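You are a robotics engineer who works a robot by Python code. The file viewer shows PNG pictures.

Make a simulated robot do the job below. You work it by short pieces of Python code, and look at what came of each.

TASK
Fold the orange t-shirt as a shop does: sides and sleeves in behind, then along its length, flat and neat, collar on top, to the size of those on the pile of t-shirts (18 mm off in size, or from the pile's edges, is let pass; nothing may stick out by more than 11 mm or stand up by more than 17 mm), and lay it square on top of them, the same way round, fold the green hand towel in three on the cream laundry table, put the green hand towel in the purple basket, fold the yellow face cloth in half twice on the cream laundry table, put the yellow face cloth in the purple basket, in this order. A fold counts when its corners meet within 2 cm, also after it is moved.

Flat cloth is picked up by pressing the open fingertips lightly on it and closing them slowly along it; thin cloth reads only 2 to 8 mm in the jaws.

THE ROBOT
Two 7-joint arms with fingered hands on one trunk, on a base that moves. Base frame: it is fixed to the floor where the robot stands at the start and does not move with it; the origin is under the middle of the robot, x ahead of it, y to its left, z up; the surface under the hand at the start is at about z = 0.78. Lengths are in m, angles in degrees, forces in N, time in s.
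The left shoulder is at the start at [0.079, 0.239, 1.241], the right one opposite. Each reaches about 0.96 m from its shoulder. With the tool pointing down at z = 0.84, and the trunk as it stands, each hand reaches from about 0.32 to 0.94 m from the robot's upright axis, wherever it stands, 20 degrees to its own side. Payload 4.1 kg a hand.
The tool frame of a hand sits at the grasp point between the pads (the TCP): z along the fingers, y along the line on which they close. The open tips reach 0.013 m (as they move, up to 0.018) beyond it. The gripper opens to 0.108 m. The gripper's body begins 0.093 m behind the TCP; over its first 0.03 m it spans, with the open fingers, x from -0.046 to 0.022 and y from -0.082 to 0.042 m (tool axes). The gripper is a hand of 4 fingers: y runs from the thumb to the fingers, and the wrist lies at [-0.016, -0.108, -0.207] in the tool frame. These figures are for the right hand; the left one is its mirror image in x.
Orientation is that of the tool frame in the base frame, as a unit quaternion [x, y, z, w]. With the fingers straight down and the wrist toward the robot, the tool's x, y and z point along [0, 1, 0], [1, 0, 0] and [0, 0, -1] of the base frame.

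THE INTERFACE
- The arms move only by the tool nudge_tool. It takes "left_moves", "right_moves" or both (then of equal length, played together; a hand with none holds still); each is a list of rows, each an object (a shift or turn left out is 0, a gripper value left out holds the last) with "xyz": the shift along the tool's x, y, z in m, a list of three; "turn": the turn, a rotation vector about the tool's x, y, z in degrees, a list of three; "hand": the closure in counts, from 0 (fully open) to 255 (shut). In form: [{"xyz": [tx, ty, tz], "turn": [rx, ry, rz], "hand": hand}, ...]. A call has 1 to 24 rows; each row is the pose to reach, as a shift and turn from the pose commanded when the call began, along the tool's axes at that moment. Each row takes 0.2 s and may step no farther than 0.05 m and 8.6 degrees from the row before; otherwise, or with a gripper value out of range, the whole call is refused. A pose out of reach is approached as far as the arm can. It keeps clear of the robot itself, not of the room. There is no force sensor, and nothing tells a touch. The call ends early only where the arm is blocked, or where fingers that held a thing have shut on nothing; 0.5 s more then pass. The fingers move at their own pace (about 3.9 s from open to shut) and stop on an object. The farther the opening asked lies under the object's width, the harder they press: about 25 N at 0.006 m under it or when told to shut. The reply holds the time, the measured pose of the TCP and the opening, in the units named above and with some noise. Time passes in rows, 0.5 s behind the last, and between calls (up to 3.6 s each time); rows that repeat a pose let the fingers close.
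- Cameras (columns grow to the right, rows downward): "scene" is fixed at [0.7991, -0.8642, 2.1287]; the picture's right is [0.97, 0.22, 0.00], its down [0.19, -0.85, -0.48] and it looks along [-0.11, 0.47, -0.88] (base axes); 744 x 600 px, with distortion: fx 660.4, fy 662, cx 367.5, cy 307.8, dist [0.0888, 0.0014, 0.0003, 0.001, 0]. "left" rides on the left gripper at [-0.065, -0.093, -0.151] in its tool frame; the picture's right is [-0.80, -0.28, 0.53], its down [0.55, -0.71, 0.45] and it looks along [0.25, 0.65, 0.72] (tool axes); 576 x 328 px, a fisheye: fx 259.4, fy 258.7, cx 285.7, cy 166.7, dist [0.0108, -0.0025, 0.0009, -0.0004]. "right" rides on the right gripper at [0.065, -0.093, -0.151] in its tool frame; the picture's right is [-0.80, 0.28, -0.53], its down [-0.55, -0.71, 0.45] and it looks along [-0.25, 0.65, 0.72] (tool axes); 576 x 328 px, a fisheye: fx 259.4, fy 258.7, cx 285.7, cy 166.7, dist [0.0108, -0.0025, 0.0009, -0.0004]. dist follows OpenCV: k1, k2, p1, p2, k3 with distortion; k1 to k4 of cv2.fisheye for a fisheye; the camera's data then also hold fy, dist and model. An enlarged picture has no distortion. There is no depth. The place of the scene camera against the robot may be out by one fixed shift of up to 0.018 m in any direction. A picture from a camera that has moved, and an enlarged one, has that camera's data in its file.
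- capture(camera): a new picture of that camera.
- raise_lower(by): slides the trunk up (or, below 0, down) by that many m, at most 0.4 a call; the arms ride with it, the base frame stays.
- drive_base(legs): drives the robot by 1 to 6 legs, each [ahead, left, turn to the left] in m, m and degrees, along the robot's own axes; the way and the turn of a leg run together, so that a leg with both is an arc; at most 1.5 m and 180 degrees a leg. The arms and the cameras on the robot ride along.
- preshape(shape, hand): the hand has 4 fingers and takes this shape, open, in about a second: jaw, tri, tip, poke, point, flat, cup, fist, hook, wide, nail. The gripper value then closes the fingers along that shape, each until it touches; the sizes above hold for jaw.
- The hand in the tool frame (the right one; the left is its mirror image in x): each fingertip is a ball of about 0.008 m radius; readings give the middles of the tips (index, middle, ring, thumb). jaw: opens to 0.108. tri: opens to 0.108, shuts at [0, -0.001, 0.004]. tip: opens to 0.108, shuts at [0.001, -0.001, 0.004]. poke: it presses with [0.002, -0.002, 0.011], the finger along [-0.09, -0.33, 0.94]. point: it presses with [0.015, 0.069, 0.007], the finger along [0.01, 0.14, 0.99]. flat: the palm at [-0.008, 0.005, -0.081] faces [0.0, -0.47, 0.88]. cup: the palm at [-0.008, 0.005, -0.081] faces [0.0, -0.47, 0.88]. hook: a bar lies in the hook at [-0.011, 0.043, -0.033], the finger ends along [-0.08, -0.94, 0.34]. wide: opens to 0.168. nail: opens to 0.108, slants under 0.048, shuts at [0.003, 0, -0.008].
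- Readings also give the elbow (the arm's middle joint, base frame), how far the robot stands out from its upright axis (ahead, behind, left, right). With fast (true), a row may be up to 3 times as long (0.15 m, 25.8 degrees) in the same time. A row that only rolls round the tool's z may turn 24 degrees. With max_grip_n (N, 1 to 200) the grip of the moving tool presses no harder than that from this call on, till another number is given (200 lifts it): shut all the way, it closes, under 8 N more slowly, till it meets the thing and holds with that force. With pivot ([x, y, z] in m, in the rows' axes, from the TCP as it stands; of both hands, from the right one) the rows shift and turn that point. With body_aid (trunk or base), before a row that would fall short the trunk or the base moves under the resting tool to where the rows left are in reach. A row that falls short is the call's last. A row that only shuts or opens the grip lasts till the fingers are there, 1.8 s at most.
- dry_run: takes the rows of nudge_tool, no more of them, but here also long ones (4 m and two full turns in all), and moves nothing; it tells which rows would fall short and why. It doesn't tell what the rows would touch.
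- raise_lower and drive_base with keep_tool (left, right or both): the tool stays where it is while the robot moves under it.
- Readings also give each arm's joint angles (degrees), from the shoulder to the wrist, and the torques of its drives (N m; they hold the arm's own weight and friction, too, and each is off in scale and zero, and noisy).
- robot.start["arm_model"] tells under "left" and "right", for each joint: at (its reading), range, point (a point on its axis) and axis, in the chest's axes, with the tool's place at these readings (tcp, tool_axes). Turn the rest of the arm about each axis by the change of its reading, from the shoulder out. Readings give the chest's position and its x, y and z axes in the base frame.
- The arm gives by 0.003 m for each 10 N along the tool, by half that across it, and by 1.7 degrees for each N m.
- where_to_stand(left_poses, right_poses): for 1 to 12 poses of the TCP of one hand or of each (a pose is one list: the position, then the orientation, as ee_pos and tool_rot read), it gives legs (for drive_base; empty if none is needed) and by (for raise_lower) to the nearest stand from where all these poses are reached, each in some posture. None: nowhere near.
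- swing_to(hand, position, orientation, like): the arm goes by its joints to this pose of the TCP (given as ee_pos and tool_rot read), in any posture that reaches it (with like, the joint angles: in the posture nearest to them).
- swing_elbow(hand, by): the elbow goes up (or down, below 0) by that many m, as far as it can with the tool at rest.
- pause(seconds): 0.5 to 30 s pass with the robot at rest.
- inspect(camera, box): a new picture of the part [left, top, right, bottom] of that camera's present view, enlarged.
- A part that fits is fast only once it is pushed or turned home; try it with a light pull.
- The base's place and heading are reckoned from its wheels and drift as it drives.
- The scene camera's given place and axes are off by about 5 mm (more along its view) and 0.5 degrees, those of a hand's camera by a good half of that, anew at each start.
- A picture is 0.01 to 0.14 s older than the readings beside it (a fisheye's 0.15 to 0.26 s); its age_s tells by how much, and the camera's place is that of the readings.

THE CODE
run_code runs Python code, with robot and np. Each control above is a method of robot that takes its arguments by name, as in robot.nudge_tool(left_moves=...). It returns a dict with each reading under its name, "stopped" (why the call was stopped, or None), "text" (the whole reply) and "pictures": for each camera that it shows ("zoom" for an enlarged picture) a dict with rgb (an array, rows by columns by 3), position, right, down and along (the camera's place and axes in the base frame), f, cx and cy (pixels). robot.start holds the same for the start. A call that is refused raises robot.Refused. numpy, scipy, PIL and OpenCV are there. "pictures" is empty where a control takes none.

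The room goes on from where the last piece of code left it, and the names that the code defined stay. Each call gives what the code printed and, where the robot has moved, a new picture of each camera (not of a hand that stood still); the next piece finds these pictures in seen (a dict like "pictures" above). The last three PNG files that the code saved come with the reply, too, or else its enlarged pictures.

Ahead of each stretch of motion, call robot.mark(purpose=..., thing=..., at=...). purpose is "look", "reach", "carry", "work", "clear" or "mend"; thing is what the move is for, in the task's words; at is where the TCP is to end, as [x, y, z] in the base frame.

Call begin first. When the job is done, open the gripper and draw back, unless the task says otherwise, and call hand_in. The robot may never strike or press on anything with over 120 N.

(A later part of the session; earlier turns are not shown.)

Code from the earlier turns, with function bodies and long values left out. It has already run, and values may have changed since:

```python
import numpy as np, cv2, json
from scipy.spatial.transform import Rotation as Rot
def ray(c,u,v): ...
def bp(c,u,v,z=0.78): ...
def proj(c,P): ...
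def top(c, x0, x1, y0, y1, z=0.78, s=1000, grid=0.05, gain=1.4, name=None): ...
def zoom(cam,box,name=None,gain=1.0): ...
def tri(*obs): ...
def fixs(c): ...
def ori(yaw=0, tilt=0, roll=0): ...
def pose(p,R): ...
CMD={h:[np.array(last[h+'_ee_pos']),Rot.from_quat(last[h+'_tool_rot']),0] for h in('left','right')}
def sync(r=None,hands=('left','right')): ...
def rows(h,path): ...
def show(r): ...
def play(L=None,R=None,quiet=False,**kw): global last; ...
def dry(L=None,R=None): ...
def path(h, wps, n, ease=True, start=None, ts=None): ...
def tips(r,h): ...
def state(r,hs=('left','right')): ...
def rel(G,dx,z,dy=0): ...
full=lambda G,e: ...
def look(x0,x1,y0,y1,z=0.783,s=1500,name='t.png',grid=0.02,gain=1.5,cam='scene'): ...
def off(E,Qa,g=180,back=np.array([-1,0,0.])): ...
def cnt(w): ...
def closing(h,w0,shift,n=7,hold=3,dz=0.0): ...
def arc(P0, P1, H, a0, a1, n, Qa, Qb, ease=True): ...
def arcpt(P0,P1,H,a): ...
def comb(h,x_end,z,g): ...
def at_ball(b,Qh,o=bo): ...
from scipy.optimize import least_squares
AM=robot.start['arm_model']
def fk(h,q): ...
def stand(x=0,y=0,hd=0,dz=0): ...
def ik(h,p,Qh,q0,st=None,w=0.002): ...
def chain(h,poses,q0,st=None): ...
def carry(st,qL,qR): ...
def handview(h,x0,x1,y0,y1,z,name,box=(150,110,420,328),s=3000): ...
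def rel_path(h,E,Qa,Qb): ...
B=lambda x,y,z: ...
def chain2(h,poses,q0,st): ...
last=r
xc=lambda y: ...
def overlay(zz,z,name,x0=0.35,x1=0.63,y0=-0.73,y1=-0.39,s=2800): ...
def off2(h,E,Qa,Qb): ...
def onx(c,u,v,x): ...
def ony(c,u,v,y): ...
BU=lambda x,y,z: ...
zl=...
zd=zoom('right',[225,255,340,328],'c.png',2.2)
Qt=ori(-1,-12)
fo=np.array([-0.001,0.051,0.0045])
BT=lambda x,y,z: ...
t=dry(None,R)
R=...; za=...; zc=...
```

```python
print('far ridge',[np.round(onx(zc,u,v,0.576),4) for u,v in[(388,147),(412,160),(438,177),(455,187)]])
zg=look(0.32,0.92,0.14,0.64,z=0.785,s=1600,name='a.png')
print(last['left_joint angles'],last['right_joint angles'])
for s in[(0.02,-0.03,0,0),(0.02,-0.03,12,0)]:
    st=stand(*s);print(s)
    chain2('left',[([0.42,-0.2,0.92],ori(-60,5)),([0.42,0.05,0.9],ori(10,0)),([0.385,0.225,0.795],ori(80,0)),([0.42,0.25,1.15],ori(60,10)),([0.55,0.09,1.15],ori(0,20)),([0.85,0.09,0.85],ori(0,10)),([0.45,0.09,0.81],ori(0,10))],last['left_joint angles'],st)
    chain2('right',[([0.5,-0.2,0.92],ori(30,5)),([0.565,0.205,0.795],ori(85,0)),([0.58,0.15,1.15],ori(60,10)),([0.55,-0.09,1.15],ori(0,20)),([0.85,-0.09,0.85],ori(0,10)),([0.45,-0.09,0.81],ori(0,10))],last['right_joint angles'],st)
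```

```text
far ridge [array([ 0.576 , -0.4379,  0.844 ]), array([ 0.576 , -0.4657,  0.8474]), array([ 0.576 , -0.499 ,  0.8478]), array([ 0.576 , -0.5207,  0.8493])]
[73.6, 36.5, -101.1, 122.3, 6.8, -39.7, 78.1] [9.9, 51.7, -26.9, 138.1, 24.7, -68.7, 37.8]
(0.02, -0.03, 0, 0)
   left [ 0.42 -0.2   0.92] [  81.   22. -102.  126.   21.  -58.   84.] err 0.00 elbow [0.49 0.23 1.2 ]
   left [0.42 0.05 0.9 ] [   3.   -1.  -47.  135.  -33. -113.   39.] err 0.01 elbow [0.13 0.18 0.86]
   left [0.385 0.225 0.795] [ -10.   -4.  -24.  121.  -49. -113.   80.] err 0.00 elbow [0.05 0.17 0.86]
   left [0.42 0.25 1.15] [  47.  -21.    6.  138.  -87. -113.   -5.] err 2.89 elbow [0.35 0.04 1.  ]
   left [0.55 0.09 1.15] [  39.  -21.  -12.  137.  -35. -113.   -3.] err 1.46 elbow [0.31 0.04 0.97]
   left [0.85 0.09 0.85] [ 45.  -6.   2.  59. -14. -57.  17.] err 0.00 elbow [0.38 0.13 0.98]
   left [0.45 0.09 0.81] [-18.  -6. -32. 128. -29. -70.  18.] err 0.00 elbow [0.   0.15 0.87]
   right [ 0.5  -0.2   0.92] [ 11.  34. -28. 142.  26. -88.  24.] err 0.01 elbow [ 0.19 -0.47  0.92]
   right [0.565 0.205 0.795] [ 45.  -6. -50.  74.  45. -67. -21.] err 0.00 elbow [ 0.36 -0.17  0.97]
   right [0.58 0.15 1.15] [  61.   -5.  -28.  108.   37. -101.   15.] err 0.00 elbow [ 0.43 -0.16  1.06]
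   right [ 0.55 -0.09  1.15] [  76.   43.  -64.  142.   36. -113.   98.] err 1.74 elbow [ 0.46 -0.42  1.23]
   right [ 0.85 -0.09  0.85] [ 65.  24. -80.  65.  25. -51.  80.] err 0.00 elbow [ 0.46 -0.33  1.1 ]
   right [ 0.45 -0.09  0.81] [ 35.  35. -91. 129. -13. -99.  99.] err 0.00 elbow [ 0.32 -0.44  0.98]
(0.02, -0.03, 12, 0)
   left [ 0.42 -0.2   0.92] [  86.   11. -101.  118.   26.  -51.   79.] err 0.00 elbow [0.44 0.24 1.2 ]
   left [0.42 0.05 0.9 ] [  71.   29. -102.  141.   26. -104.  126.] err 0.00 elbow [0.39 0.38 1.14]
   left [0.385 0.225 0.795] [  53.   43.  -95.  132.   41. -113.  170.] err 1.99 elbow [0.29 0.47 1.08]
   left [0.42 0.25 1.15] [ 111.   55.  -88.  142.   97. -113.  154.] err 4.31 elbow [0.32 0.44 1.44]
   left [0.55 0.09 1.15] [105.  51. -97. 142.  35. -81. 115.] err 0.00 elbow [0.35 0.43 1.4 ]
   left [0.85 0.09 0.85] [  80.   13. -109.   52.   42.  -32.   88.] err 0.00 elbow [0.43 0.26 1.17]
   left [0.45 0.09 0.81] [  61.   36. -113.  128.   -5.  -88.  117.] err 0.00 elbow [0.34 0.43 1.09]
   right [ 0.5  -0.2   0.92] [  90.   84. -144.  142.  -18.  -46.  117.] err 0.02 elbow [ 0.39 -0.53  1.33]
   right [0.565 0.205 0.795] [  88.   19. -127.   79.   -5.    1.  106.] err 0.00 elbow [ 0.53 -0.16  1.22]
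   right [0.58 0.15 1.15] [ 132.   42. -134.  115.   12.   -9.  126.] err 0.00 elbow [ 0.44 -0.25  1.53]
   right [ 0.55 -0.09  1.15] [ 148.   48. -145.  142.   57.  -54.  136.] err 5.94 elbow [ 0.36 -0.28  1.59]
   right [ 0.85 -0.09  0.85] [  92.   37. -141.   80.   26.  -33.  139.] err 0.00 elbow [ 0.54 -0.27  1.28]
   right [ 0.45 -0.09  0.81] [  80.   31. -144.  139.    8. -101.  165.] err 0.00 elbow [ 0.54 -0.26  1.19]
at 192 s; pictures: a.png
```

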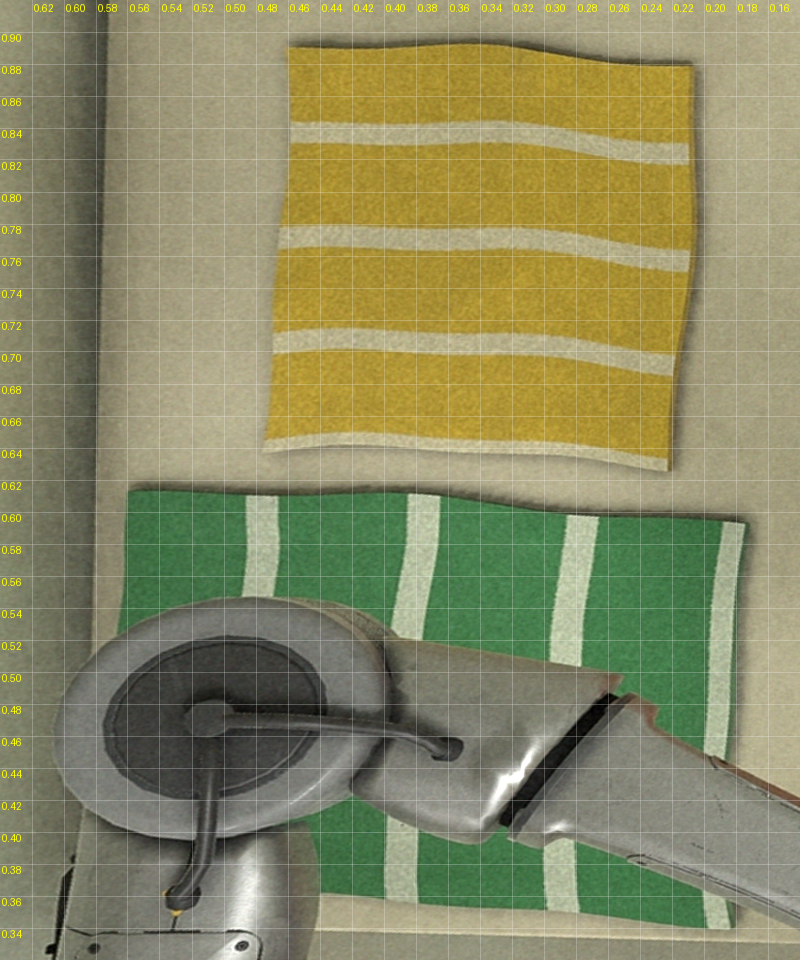

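```python
def ikmid(h,p,Qh,q0,st,pw=2):
    c,Rc=st;pt=Rc.T@(np.array(p)-c);Rt=Rc.T@Qh.as_matrix();rg=np.array(AM[h]['range']);mid=rg.mean(1);hw=(rg[:,1]-rg[:,0])/2
    def f(q):
        a,B,_=fk(h,q);u=(q-mid)/hw;return np.r_[(a-pt)*100,Rot.from_matrix(B@Rt.T).as_rotvec()*20,0.15*np.sign(u)*np.abs(u)**pw]
    s=least_squares(f,np.clip(q0,rg[:,0]+2.1,rg[:,1]-2.1),bounds=(rg[:,0]+2,rg[:,1]-2),max_nfev=200)
    return s.x,np.linalg.norm(s.fun[:6]),Rc@fk(h,s.x)[2][3]+c
obs=[('left',[0.474,0.127,0.867],ori(-96,-3),[0.368,0.5,1.238]),('left',[0.4704,0.065,0.84],ori(-93,32),[0.299,0.516,1.089]),('left',[0.553,0.079,0.795],ori(-9,1.5),[0.33,0.433,1.021]),('left',[0.756,0.097,0.815],ori(-1.5,0),[0.367,0.312,0.994]),('left',[0.459,0.104,0.82],ori(-2,30),[0.107,0.42,0.902]),('right',[0.601,0.056,0.84],ori(87,-32),[0.426,-0.217,1.066])]
for pw in(1,2):
    for h,p,Qh,el in obs:
        q,e,E=ikmid(h,p,Qh,[45,35,-60,110,30,-70,40],stand(),pw);print(pw,h,np.round(q),round(e,2),np.round(E,2),el)
zw=fixs(zoom('scene',[130,20,430,240],'a.png',1.6))
```

```text
1 left [ 48.  58. -65. 125.  81. -55. -26.] 0.0 [0.32 0.51 1.13] [0.368, 0.5, 1.238]
1 left [ 25.  47. -42. 113. 108. -47. -62.] 0.0 [0.24 0.49 1.01] [0.299, 0.516, 1.089]
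1 left [ 26.  29. -57. 113.   4. -79.  60.] 0.0 [0.26 0.39 0.94] [0.33, 0.433, 1.021]
1 left [ 47.  23. -52.  77.  20. -67.  55.] 0.0 [0.38 0.32 1.01] [0.367, 0.312, 0.994]
1 left [ -9.  21. -50. 120. -49. -58.  63.] 0.0 [0.03 0.35 0.87] [0.107, 0.42, 0.902]
1 right [ 70.  14. -75.  78.  71. -79. -11.] 0.0 [ 0.45 -0.22  1.12] [0.426, -0.217, 1.066]
2 left [ 47.  58. -63. 125.  81. -56. -27.] 0.0 [0.32 0.51 1.12] [0.368, 0.5, 1.238]
2 left [ 20.  42. -34. 113. 102. -55. -60.] 0.0 [0.22 0.47 0.97] [0.299, 0.516, 1.089]
2 left [ 28.  31. -59. 114.   5. -79.  64.] 0.0 [0.27 0.4  0.95] [0.33, 0.433, 1.021]
2 left [ 52.  28. -64.  78.  26. -63.  65.] 0.0 [0.4  0.34 1.05] [0.367, 0.312, 0.994]
2 left [ -7.  23. -52. 120. -49. -59.  65.] 0.0 [0.04 0.37 0.88] [0.107, 0.42, 0.902]
2 right [ 77.  16. -85.  79.  80. -71.  -8.] 0.0 [ 0.46 -0.22  1.16] [0.426, -0.217, 1.066]
at 192 s; pictures: a.png
```

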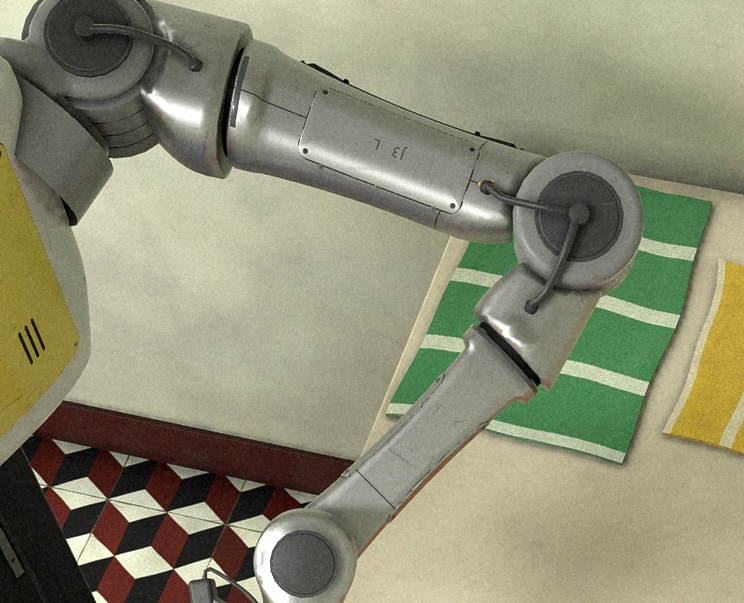

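```python
print('wall foot',bp(zw,40,437,0),bp(zw,325,495,0))
def ch3(h,poses,q0,st):
    q=np.array(q0,float)
    for p,Qh in poses:
        q,e,el=ikmid(h,p,Qh,q,st);print('  ',h[0],np.round(p,2),np.round(q),'e%.1f'%e,np.round(el,2))
st=stand(0.03,-0.07,0)
print('L far / R near')
ch3('left',[([0.567,0.205,0.795],ori(-93,0)),([0.58,-0.27,0.81],ori(-93,0)),([0.585,-0.03,0.81],ori(-93,33)),([0.585,-0.14,0.81],ori(-93,-33))],[45,35,-60,110,60,-60,0],st)
ch3('right',[([0.372,0.21,0.795],ori(88,0)),([0.385,-0.27,0.81],ori(88,0)),([0.39,-0.03,0.81],ori(88,-33)),([0.39,-0.14,0.81],ori(88,33))],[45,20,-50,110,60,-80,-20],st)
print('L near / R far')
ch3('left',[([0.372,0.21,0.795],ori(-93,0)),([0.385,-0.27,0.81],ori(-93,0)),([0.39,-0.03,0.81],ori(-93,33)),([0.39,-0.14,0.81],ori(-93,-33))],[45,35,-60,110,60,-60,0],st)
ch3('right',[([0.567,0.205,0.795],ori(88,0)),([0.58,-0.27,0.81],ori(88,0)),([0.585,-0.03,0.81],ori(88,-33)),([0.585,-0.14,0.81],ori(88,33))],[45,20,-50,110,60,-80,-20],st)
for s in[(0.14,-0.16,-15,0),(0.14,-0.17,-27,0)]:
    st2=stand(*s);print(s)
    ch3('left',[([0.715,-0.43,0.81],ori(3,0))],[60,20,-70,80,20,-60,60],st2);ch3('right',[([0.725,-0.62,0.81],ori(183,-20))],[45,20,-50,80,100,-80,-100],st2)
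    ch3('left',[([0.715,-0.43,0.81],ori(-177,-20))],[45,20,-50,80,100,-80,-100],st2);ch3('right',[([0.725,-0.62,0.81],ori(3,0))],[60,20,-70,80,20,-60,60],st2)
```

```text
wall foot [-0.4639  0.6244  0.    ] [0.0255 0.615  0.    ]
L far / R near
   l [0.57 0.2  0.8 ] [ 34.  60. -49. 102.  97. -61. -61.] e0.0 [0.3  0.47 1.09]
   l [ 0.58 -0.27  0.81] [ 63.  11. -75.  81.  73. -49. -16.] e0.0 [0.46 0.14 1.07]
   l [ 0.58 -0.03  0.81] [ 29.  31. -33.  92. 104. -62. -69.] e0.0 [0.31 0.34 0.96]
   l [ 0.58 -0.14  0.81] [ 74.  15. -88.  85.  76. -70.  -6.] e0.0 [0.49 0.15 1.14]
   r [0.37 0.21 0.8 ] [ 57.   2. -90.  99.  36. -54.  28.] e0.0 [ 0.42 -0.24  1.02]
   r [ 0.38 -0.27  0.81] [ 21.  70. -58. 139.  64. -46. -23.] e0.0 [ 0.21 -0.65  1.1 ]
   r [ 0.39 -0.03  0.81] [  74.   20. -100.  121.   60.  -71.   33.] e0.0 [ 0.49 -0.33  1.14]
   r [ 0.39 -0.14  0.81] [ 17.  56. -64. 109. -48.  28.  78.] e0.0 [ 0.21 -0.6   1.02]
L near / R far
   l [0.37 0.21 0.8 ] [ 12.  78. -48. 134.  83. -45. -49.] e0.0 [0.17 0.53 1.14]
   l [ 0.38 -0.27  0.81] [ 55.  14. -87. 112.  41. -55.  19.] e0.0 [0.43 0.18 1.02]
   l [ 0.39 -0.03  0.81] [ 11.  46. -44. 126.  92. -43. -57.] e0.0 [0.19 0.43 0.97]
   l [ 0.39 -0.14  0.81] [  76.   16. -100.  117.   62.  -70.   29.] e0.0 [0.49 0.15 1.15]
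   r [0.57 0.2  0.8 ] [ 65.   0. -79.  70.  68. -45.  -8.] e0.0 [ 0.45 -0.21  1.07]
   r [ 0.58 -0.27  0.81] [ 39.  56. -54. 107.  88. -56. -43.] e0.0 [ 0.33 -0.59  1.08]
   r [ 0.58 -0.03  0.81] [ 73.  19. -88.  89.  74. -70.  -1.] e0.0 [ 0.49 -0.32  1.14]
   r [ 0.58 -0.14  0.81] [ 25.  34. -30.  95. 102. -59. -67.] e0.0 [ 0.29 -0.5   0.96]
(0.14, -0.16, -15, 0)
   l [ 0.72 -0.43  0.81] [ 61.   7. -81.  80.  25. -91. 107.] e0.0 [ 0.59 -0.08  1.05]
   r [ 0.72 -0.62  0.81] [  68.   44.  -83.   73.   92.  -85. -156.] e0.0 [ 0.44 -0.67  1.17]
   l [ 0.72 -0.43  0.81] [  75.    1.  -77.   52.   93.  -81. -100.] e0.0 [ 0.6  -0.15  1.13]
   r [ 0.72 -0.62  0.81] [ 36.  53. -53.  96.  41. -49.  36.] e0.0 [ 0.29 -0.73  1.06]
(0.14, -0.17, -27, 0)
   l [ 0.72 -0.43  0.81] [  45.   17.  -64.   92.   11. -100.   99.] e0.0 [ 0.59 -0.08  0.98]
   r [ 0.72 -0.62  0.81] [  73.   22.  -83.   53.   90.  -88. -164.] e0.0 [ 0.43 -0.61  1.15]
   l [ 0.72 -0.43  0.81] [ 70.  24. -79.  76.  93. -76. -88.] e0.0 [ 0.67 -0.12  1.14]
   r [ 0.72 -0.62  0.81] [ 48.  37. -60.  86.  43. -50.  30.] e0.0 [ 0.28 -0.7   1.05]
at 192 s; pictures: none, as the robot has not moved
```

```python
robot.mark(purpose='reach',thing='green hand towel',at=[0.372,0.207,0.80])
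r=robot.drive_base(legs=[[0.005,0.022,24]]);last=r;sync(r);show(r);print(r['robot x, y, heading'])
zg=look(0.32,0.66,0.14,0.62,z=0.785,s=2000,name='a.png')
```

```text
left [0.5056, -0.149, 0.9191] err mm [0. 0. 0.] rot [0. 0. 0.] w 0.0115 elbow [0.448, 0.325, 1.178]
right [0.5725, -0.2734, 0.9351] err mm [0. 0. 0.] rot [0. 0. 0.] w 0.0502 elbow [0.22, -0.58, 1.001]
t 193.9 out [0.6, 0.29, 0.44, 0.61] chest [0.0316, -0.065, 1.2397]
[0.0279, -0.0657, 3.7]
at 194 s; pictures: scene, right, left, a.png
```

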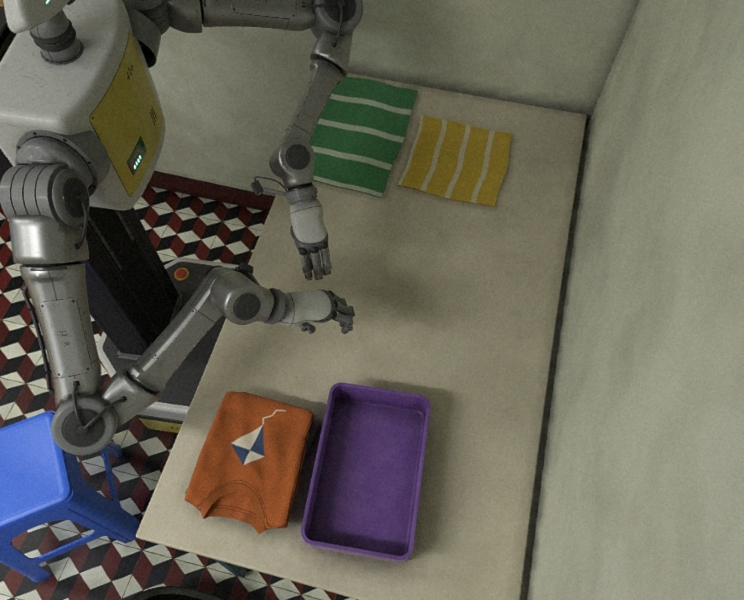

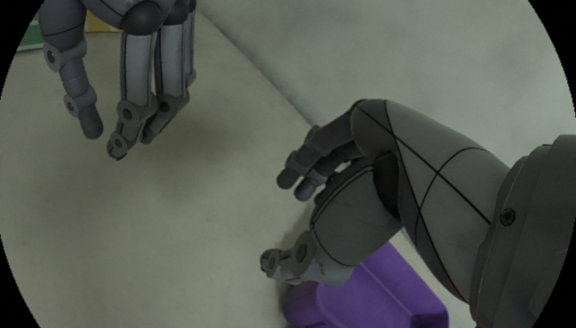

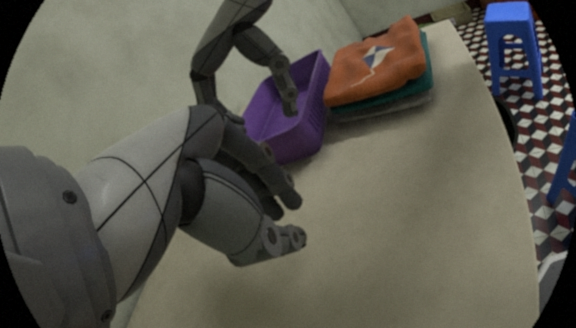

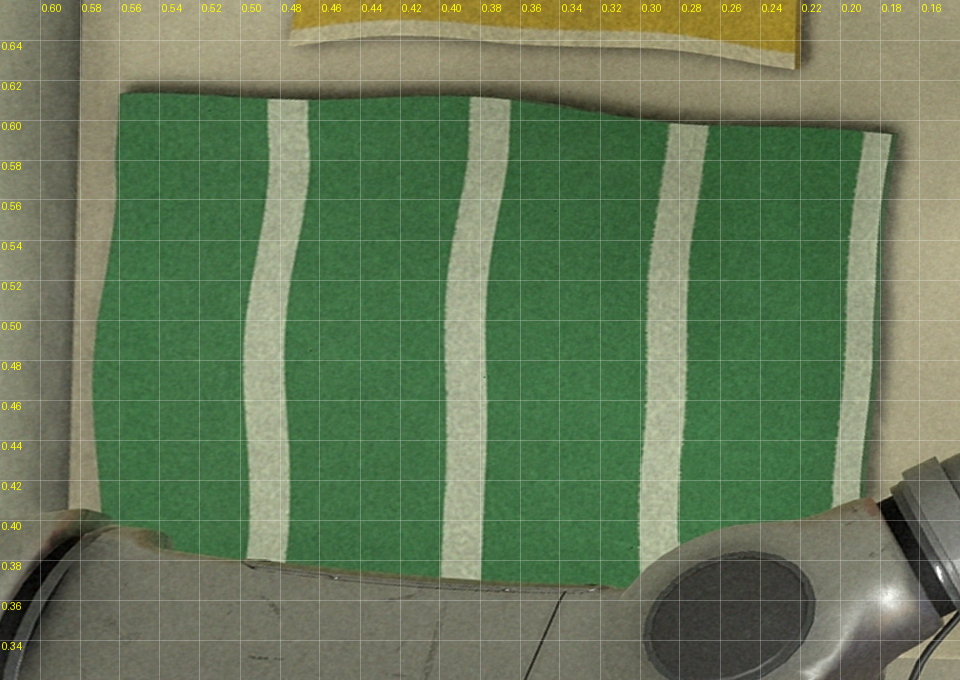

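```python
QL=ori(-93,0);QR=ori(87,0)
GL=np.array([0.562,0.204,0.792]);GR=np.array([0.373,0.211,0.792])
L=path('left',[(np.array([0.555,0.08,0.89]),ori(-85,5),cnt(0.039)),(GL+[0,-0.006,0.045],QL,None),(GL+[0,0,0.018],QL,None)],18,ts=[0.45,0.8,1])
R=path('right',[(np.array([0.42,-0.04,0.90]),ori(62,5),cnt(0.039)),(GR+[0,-0.012,0.05],QR,None),(GR+[0,0,0.018],QR,None)],18,ts=[0.45,0.82,1])
nxtL=[(GL,QL,None),(np.array([0.59,0.1,1.05]),QL,None),(np.array([0.612,-0.28,1.19]),ori(-93,15),None),(np.array([0.612,0.0,0.89]),ori(-93,10),None),(np.array([0.612,-0.10,0.80]),QL,None)]
nxtR=[(GR,QR,None),(np.array([0.40,0.107,1.05]),QR,None),(np.array([0.423,-0.273,1.19]),ori(87,0),None),(np.array([0.423,0.007,0.89]),ori(87,-10),None),(np.array([0.423,-0.093,0.80]),QR,None)]
t=dry(L[2::3]+nxtL,R[2::3]+nxtR)
if 'every row' in t:
    r=play(L,R)
    handview('left',0.50,0.65,0.14,0.28,0.785,'a.png');handview('right',0.31,0.46,0.14,0.28,0.785,'b.png')
```

```text
WARN step right 0.057933579383891515 5.806597085399624
every row is in reach
Traceback (most recent call last):
  File "code83", line 10, in <module>
    r=play(L,R)
  File "code7", line 30, in play
    r=robot.nudge_tool(**a,**kw);last=r
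Refused: row 10 steps farther than a row can; nothing moved
at 194 s; pictures: scene
```

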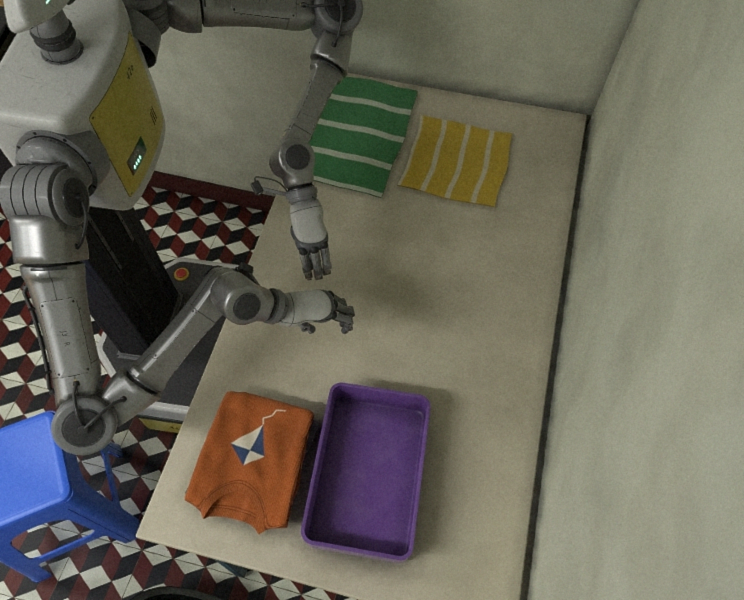

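```python
L=path('left',[(np.array([0.555,0.08,0.89]),ori(-85,5),cnt(0.039)),(GL+[0,-0.006,0.045],QL,None),(GL+[0,0,0.018],QL,None)],22,ts=[0.45,0.84,1])
R=path('right',[(np.array([0.42,-0.04,0.90]),ori(62,5),cnt(0.039)),(GR+[0,-0.012,0.05],QR,None),(GR+[0,0,0.018],QR,None)],22,ts=[0.45,0.86,1])
r=play(L,R);print(r['right_joint angles'],[l for l in r['text'].split('\n') if 'reach' in l])
handview('left',0.50,0.65,0.14,0.28,0.785,'a.png');handview('right',0.31,0.46,0.14,0.28,0.785,'b.png');
```

```text
left [0.5623, 0.2037, 0.8099] err mm [ 0.3 -0.3 -0.1] rot [-0.1 -0.1 -0.1] w 0.0384 elbow [0.383, 0.438, 1.261]
right [0.3734, 0.2105, 0.809] err mm [ 0.4 -0.5 -1. ] rot [ 0.   0.  -0.1] w 0.0406 elbow [0.491, -0.192, 1.156]
t 199.7 out [0.63, 0.29, 0.56, 0.31] chest [0.0324, -0.0619, 1.2384]
[80.2, 6.2, -109.7, 103.9, 27.2, -36.8, 66.0] []
at 200 s; pictures: scene, right, left, a.png, b.png
```

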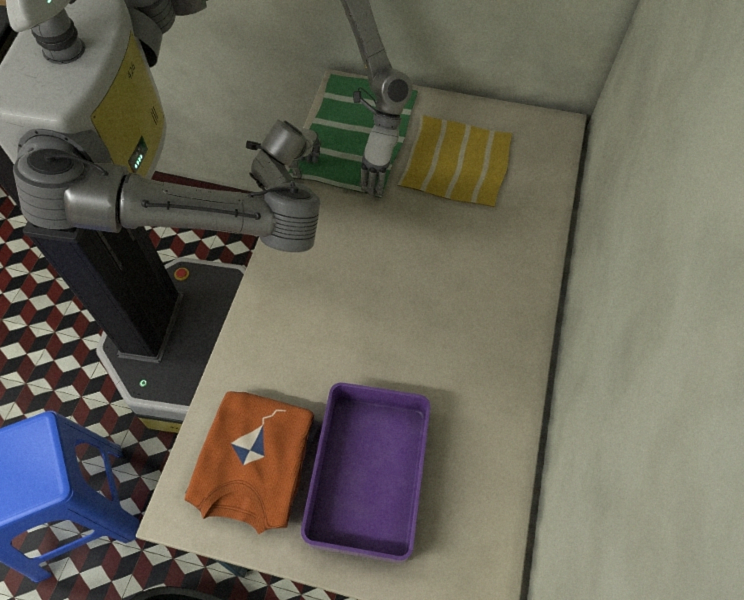

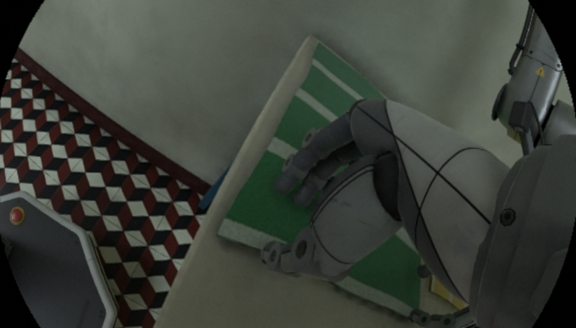

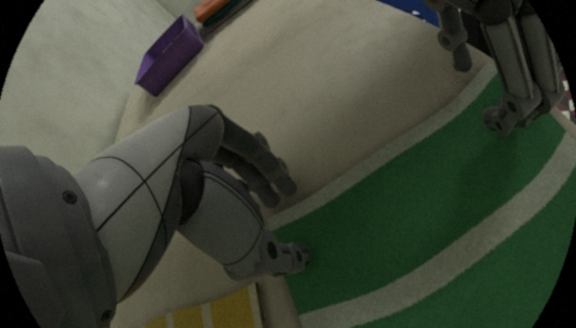

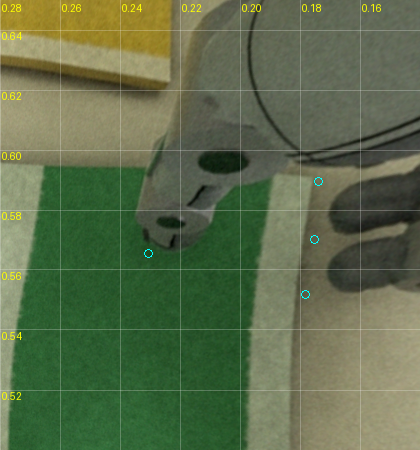

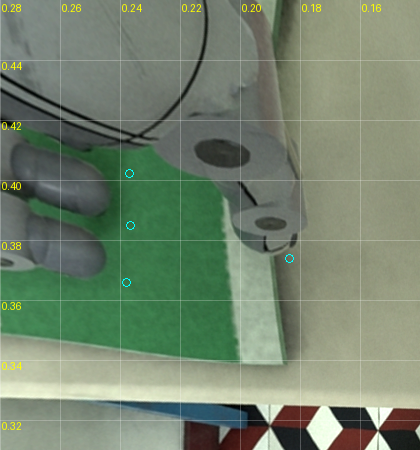

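```python
GL=np.array([0.562,0.2055,0.7915]);GR=np.array([0.372,0.2135,0.7925])
r=play(path('left',[(GL,QL,None)],4),path('right',[(GR,QR,None)],4),quiet=True);state(r)
robot.mark(purpose='work',thing='green hand towel',at=GR.tolist())
r=play([(GL,QL,255)]*4,[(GR,QR,255)]*4,max_grip_n=14);state(r)
zoom('left',[200,100,460,328],'a.png',2.0);zoom('right',[170,130,370,328],'b.png',2.0);
```

```text
left z 0.7946 dz 3.1 w 0.0397 tipz [0.782  0.7824 0.7871 0.7838] loc [ 0.0261  0.0046  0.0266  0.0042  0.0284 -0.0004 -0.0269  0.0028] tq [19.47, 7.65, 3.59, -1.86, 0.18, 0.0]
  right z 0.7944 dz 1.9 w 0.0403 tipz [0.7828 0.7835 0.7865 0.7831] loc [ 0.027   0.0038  0.0269  0.0031  0.0277  0.0001 -0.0269  0.0031] tq [19.75, 2.93, 8.51, 1.6, -0.02, -0.02]
left [0.5624, 0.2043, 0.7956] err mm [ 0.4 -1.2  4.1] rot [ 0.1 -0.2  0. ] w 0.0 elbow [0.385, 0.436, 1.249]
right [0.3732, 0.2134, 0.7953] err mm [ 1.2 -0.1  2.8] rot [ 0.1 -0.1 -0.1] w 0.0 elbow [0.487, -0.19, 1.143]
t 204.3 out [0.63, 0.29, 0.56, 0.31] chest [0.0307, -0.0626, 1.2385]
  left z 0.7956 dz 4.1 w 0.0 tipz [0.7842 0.7828 0.7863 0.7838] loc [ 0.0022  0.0034  0.0044  0.0048  0.0011  0.0014 -0.0148  0.0038] tq [18.74, 7.36, 3.85, -2.69, 0.25, -0.21]
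  right z 0.7953 dz 2.8 w 0.0 tipz [0.7828 0.7836 0.7869 0.7838] loc [ 0.0061  0.0045  0.0058  0.0037  0.0012  0.0005 -0.0103  0.0035] tq [19.03, 1.29, 6.89, 2.07, 0.19, 0.2]
at 204 s; pictures: scene, right, left, a.png, b.png
```

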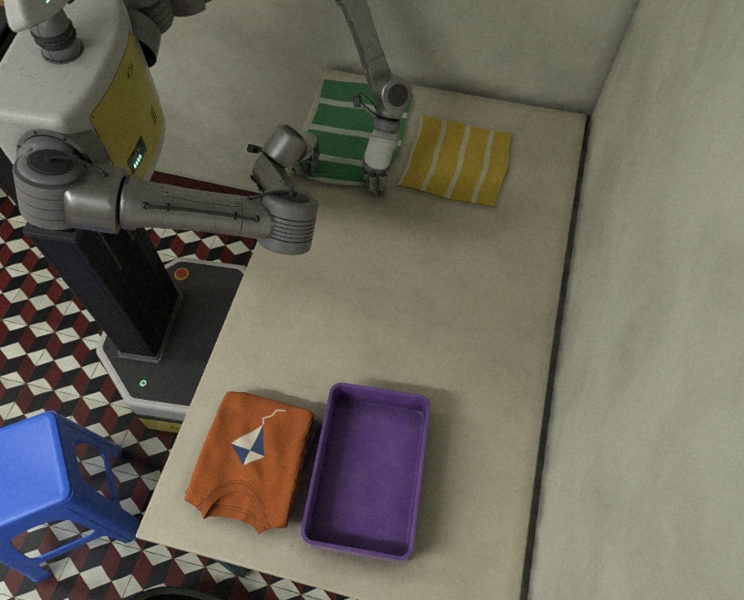

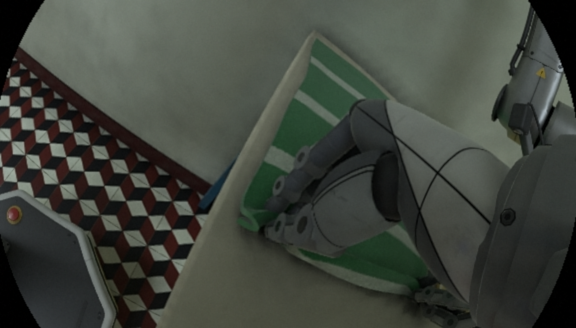

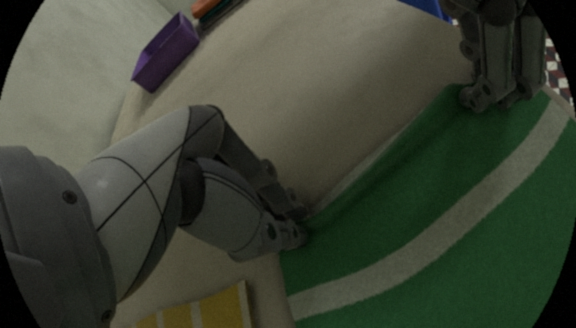

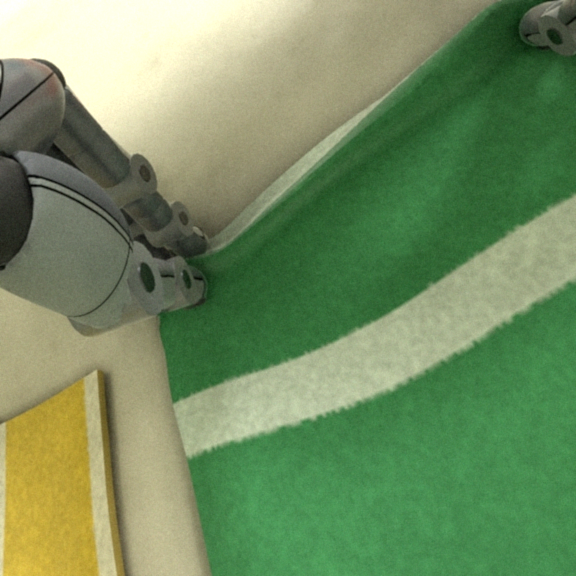

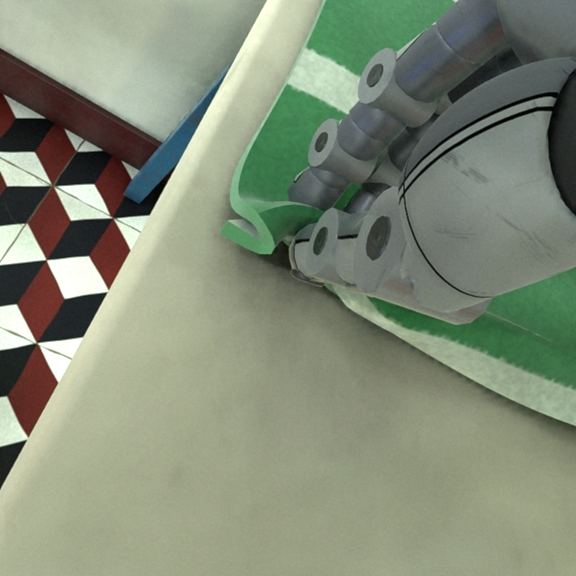

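```python
def pair(wps,n,dx=0.19,dy=0.006,ts=None,ease=True):
    # wps: (x of the near (right) hand, y, z, lean); lean>0 leans both hands toward +y
    wl=[(np.array([x+dx,y-dy,z]),ori(-93,a),None) for x,y,z,a in wps];wr=[(np.array([x,y,z]),ori(87,-a),None) for x,y,z,a in wps]
    if ts is None:
        P=np.array([CMD['right'][0]]+[w[0] for w in wr]);ts=np.cumsum(np.linalg.norm(np.diff(P,axis=0),axis=1));ts=ts/ts[-1]
    return path('left',wl,n,ts=ts,ease=ease),path('right',wr,n,ts=ts,ease=ease)
L,R=pair([(0.374,0.19,0.86,0),(0.383,0.10,1.03,0),(0.41,-0.07,1.17,3),(0.425,-0.27,1.18,5)],24,dy=0.008)
t=dry(L,R)
if 'every row' in t:
    robot.mark(purpose='work',thing='green hand towel',at=R[-1][0].tolist())
    r=play(L,R);print(r['left_joint angles'],r['right_joint angles'],[l for l in r['text'].split('\n') if 'reach' in l])
```

```text
every row is in reach
left [0.6147, -0.2793, 1.1802] err mm [-0.3 -1.3  0.2] rot [-0.2  0.1  0. ] w 0.0 elbow [0.437, 0.117, 1.448]
right [0.4247, -0.271, 1.1796] err mm [-0.3 -1.  -0.4] rot [ 0.2  0.1 -0.2] w 0.0 elbow [0.226, -0.62, 1.438]
t 210.8 out [0.69, 0.29, 0.3, 0.66] chest [0.032, -0.0667, 1.2396]
[122.0, 18.3, -117.6, 68.7, 4.0, 42.0, 109.2] [138.3, 96.8, -134.0, 127.6, -44.0, 53.3, 128.9] []
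at 211 s; pictures: scene, right, left
```

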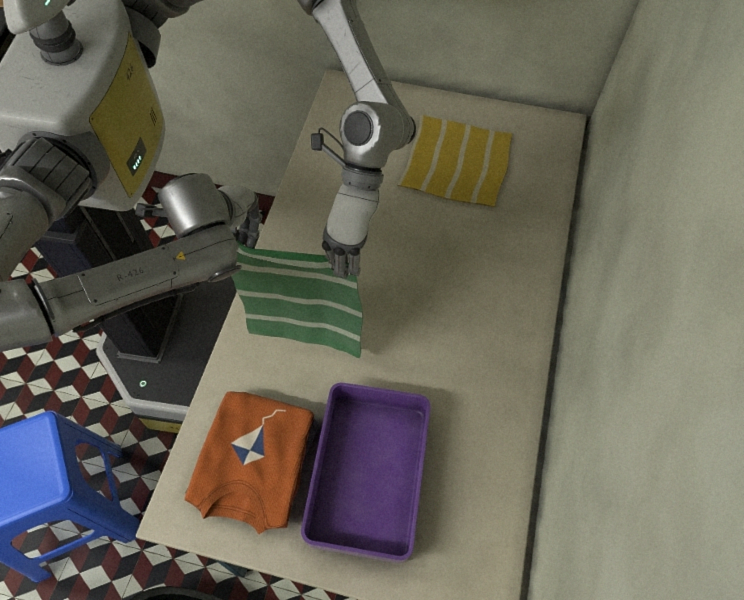

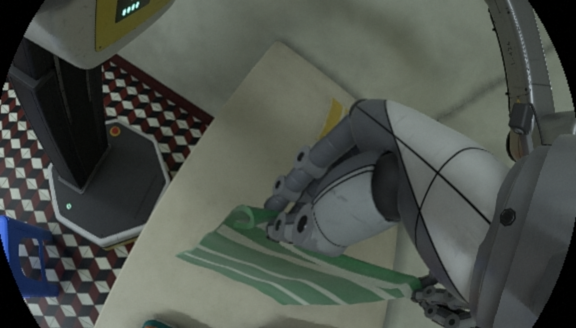

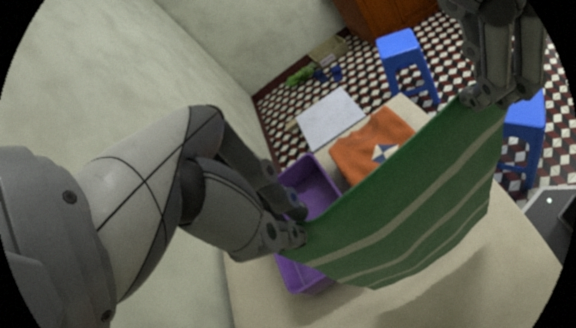

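```python
L,R=pair([(0.425,-0.225,1.135,8),(0.425,-0.08,1.0,10),(0.425,0.045,0.875,8)],20,dy=0.008)
nl,nr=pair([(0.425,-0.0,0.875,4),(0.425,-0.085,0.80,0)],2,dy=0.008)
t=dry(L+nl,R+nr)
if 'every row' in t:
    robot.mark(purpose='work',thing='green hand towel',at=R[-1][0].tolist())
    r=play(L,R);print(r['left_joint angles'],r['right_joint angles'],[l for l in r['text'].split('\n') if 'reach' in l])
    zg=look(0.34,0.70,-0.32,0.12,z=0.785,s=2000,name='a.png')
```

```text
WARN step left 0.3203488709609107 4.36085562480174
WARN step right 0.3203488709609107 4.360855624801739
every row is in reach
left [0.615, 0.0366, 0.8757] err mm [ 0.  -0.4  0.7] rot [-0.2 -0.2  0. ] w 0.0 elbow [0.433, 0.371, 1.251]
right [0.425, 0.0451, 0.8745] err mm [ 0.   0.1 -0.5] rot [-0.4 -0.2  0. ] w 0.0 elbow [0.483, -0.188, 1.39]
t 219.8 out [0.67, 0.29, 0.49, 0.31] chest [0.0328, -0.0628, 1.2391]
[82.7, 46.8, -116.0, 85.6, -10.4, 31.7, 74.8] [114.7, 14.7, -138.8, 111.3, -33.9, -11.4, 147.5] []
at 220 s; pictures: scene, right, left, a.png
```

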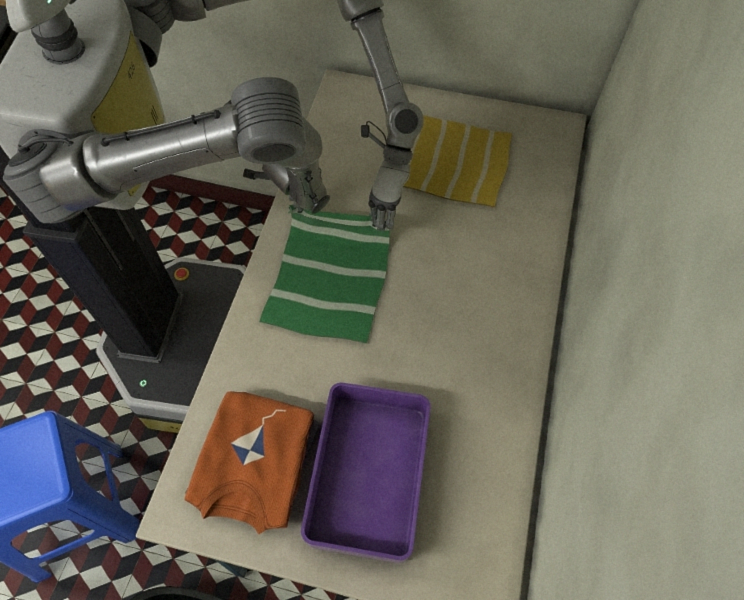

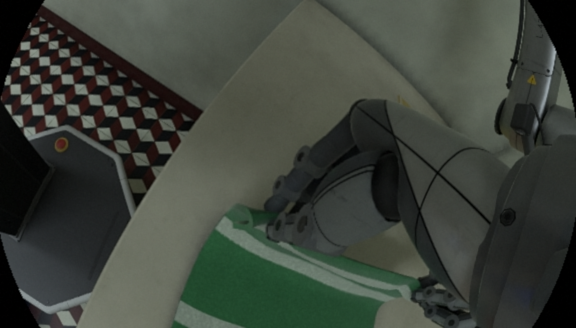

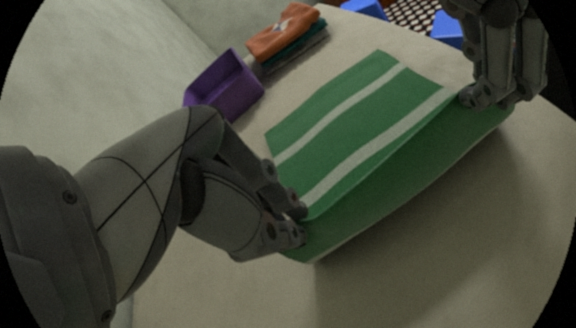

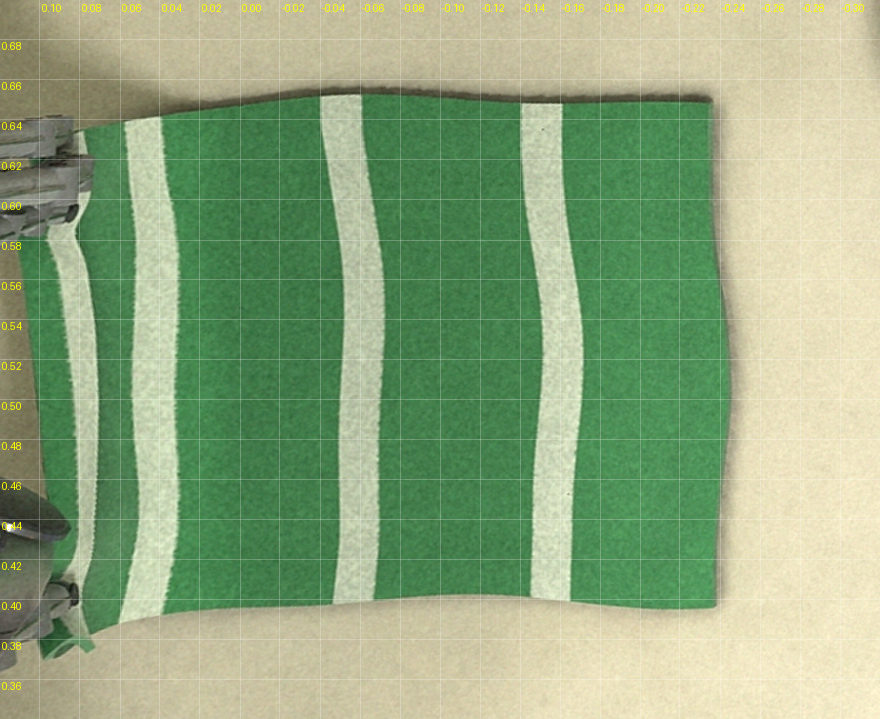

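```python
L,R=pair([(0.427,0.0,0.868,4),(0.430,-0.04,0.835,1),(0.431,-0.055,0.802,0)],12,dy=0.005)
t=dry(L,R)
if 'every row' in t:
    robot.mark(purpose='work',thing='green hand towel',at=R[-1][0].tolist())
    r=play(L,R);print(r['left_joint angles'],r['right_joint angles'],[l for l in r['text'].split('\n') if 'reach' in l])
    zg=look(0.34,0.70,-0.32,0.12,z=0.787,s=2000,name='a.png');zoom('right',[100,100,370,328],'b.png',2.0)
```

```text
every row is in reach
left [0.6209, -0.0625, 0.8027] err mm [-0.1 -2.5  0.7] rot [ 0.2 -0.1  0.3] w 0.0 elbow [0.476, 0.257, 1.218]
right [0.4317, -0.0567, 0.8042] err mm [ 0.7 -1.7  2.2] rot [ 0.1 -0.1 -0.3] w 0.0 elbow [0.514, -0.338, 1.2881]
t 222.7 out [0.66, 0.29, 0.37, 0.38] chest [0.0323, -0.0649, 1.2393]
[84.2, 27.6, -122.7, 74.6, -9.9, 24.4, 83.3] [94.2, 31.8, -140.8, 112.2, -49.4, -18.4, 135.7] []
at 223 s; pictures: scene, right, left, a.png, b.png
```

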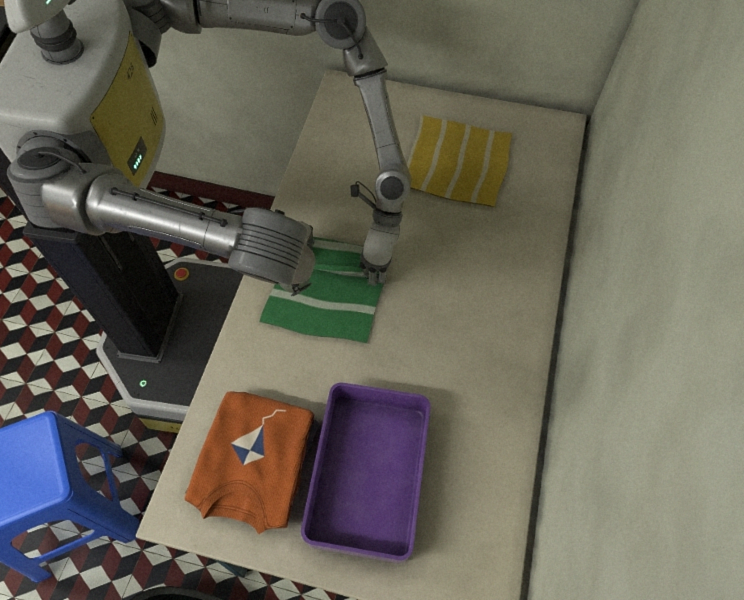

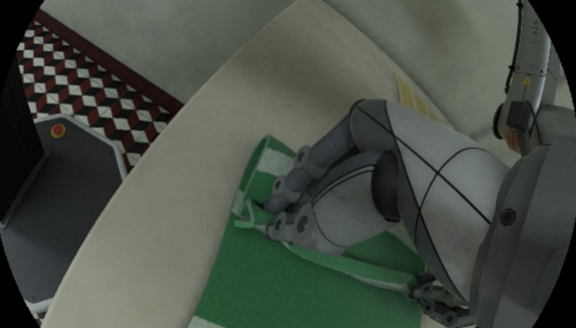

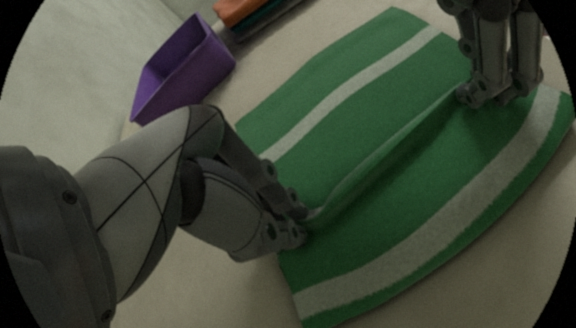

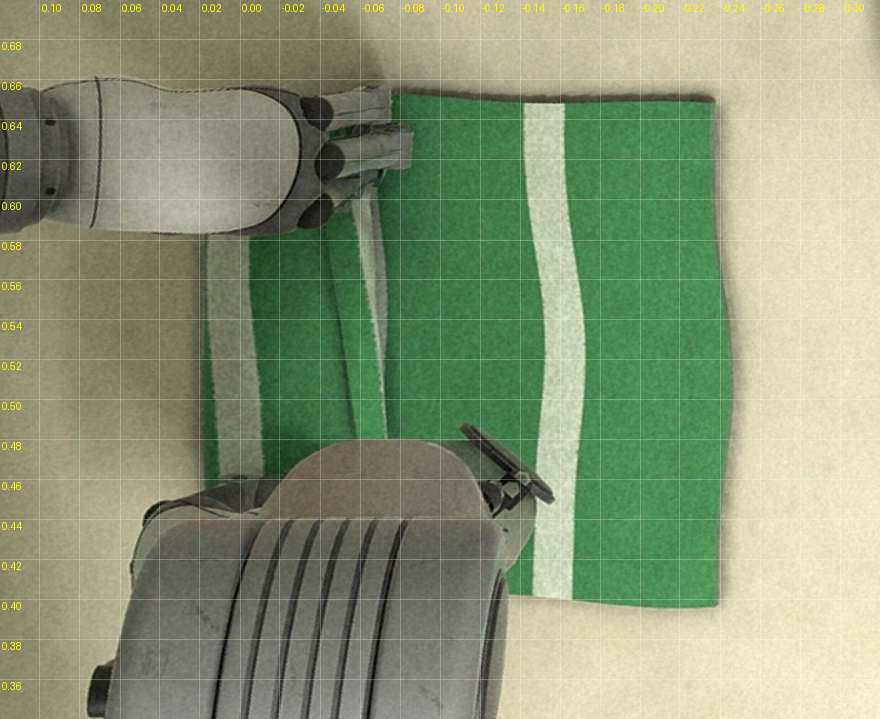

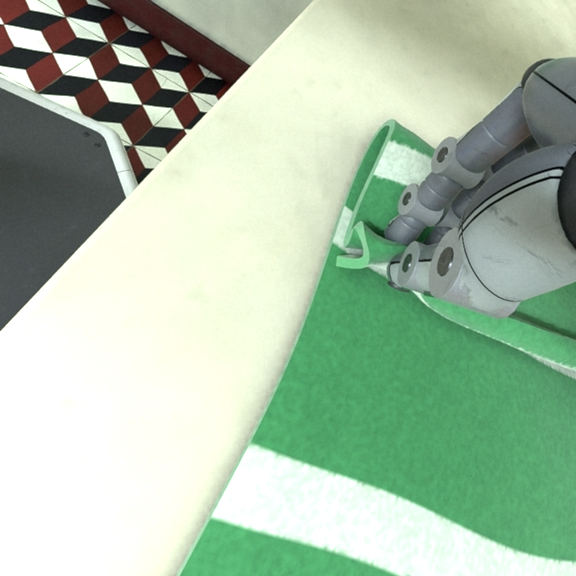

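```python
import inspect as _i
print(CMD)
look(0.3,0.95,-0.45,0.55,0.785,900,'a.png')
```

```text
{'left': [array([ 0.621, -0.06 ,  0.802]), Rotation.from_matrix(array([[ 0.9986, -0.0523,  0.    ],
                            [-0.0523, -0.9986,  0.    ],
                            [ 0.    , -0.    , -1.    ]])), 255], 'right': [array([ 0.431, -0.055,  0.802]), Rotation.from_matrix(array([[-0.9986,  0.0523,  0.    ],
                            [ 0.0523,  0.9986,  0.    ],
                            [ 0.    ,  0.    , -1.    ]])), 255]}
at 223 s; pictures: a.png
```

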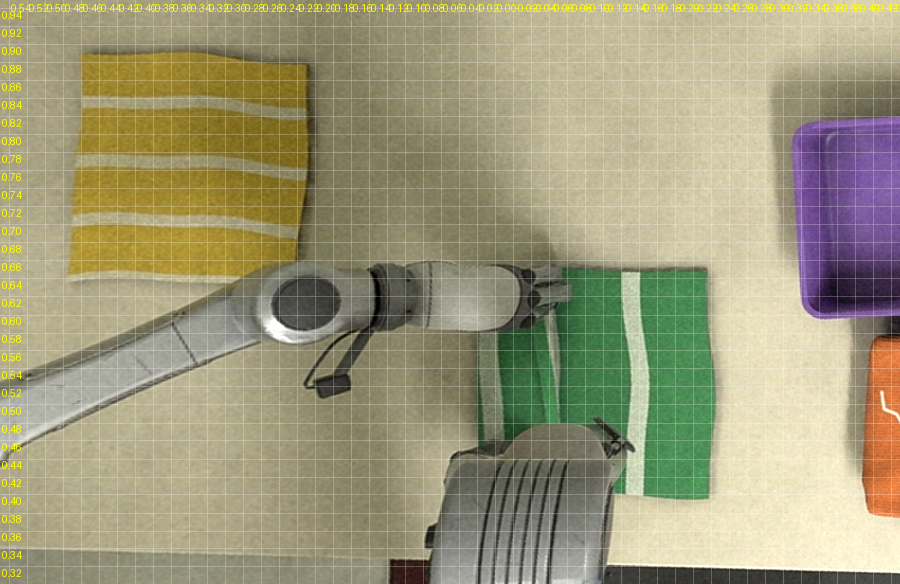

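```python
zl=zoom('left',(150,110,420,328),'l.png',1.6)
zr=zoom('right',(150,110,420,328),'r.png',1.6)
zs=zoom('scene',(200,240,380,400),'s.png',1.4)
state(last)
print(tips(last,'left'));print(tips(last,'right'))
```

```text
left z 0.8027 dz 0.7 w 0.0 tipz [0.7913 0.7899 0.7933 0.791 ] loc [ 0.0022  0.0034  0.0044  0.0048  0.0011  0.0014 -0.0148  0.0038] tq [26.46, 8.82, 6.43, -3.33, 0.67, -0.19]
  right z 0.8042 dz 2.2 w 0.0 tipz [0.7918 0.7925 0.7945 0.7922] loc [ 0.0069  0.0044  0.0058  0.0037  0.0012  0.0018 -0.0087  0.004 ] tq [22.17, 5.16, 5.57, 0.91, 0.21, -0.1]
[[ 0.611  -0.0642  0.7993]
 [ 0.631  -0.0674  0.7979]
 [ 0.6487 -0.0649  0.8013]
 [ 0.6207 -0.0477  0.799 ]]
[[ 0.4213 -0.0492  0.7998]
 [ 0.4424 -0.0515  0.8005]
 [ 0.46   -0.0571  0.8025]
 [ 0.43   -0.0653  0.8002]]
at 223 s; pictures: l.png, r.png, s.png
```

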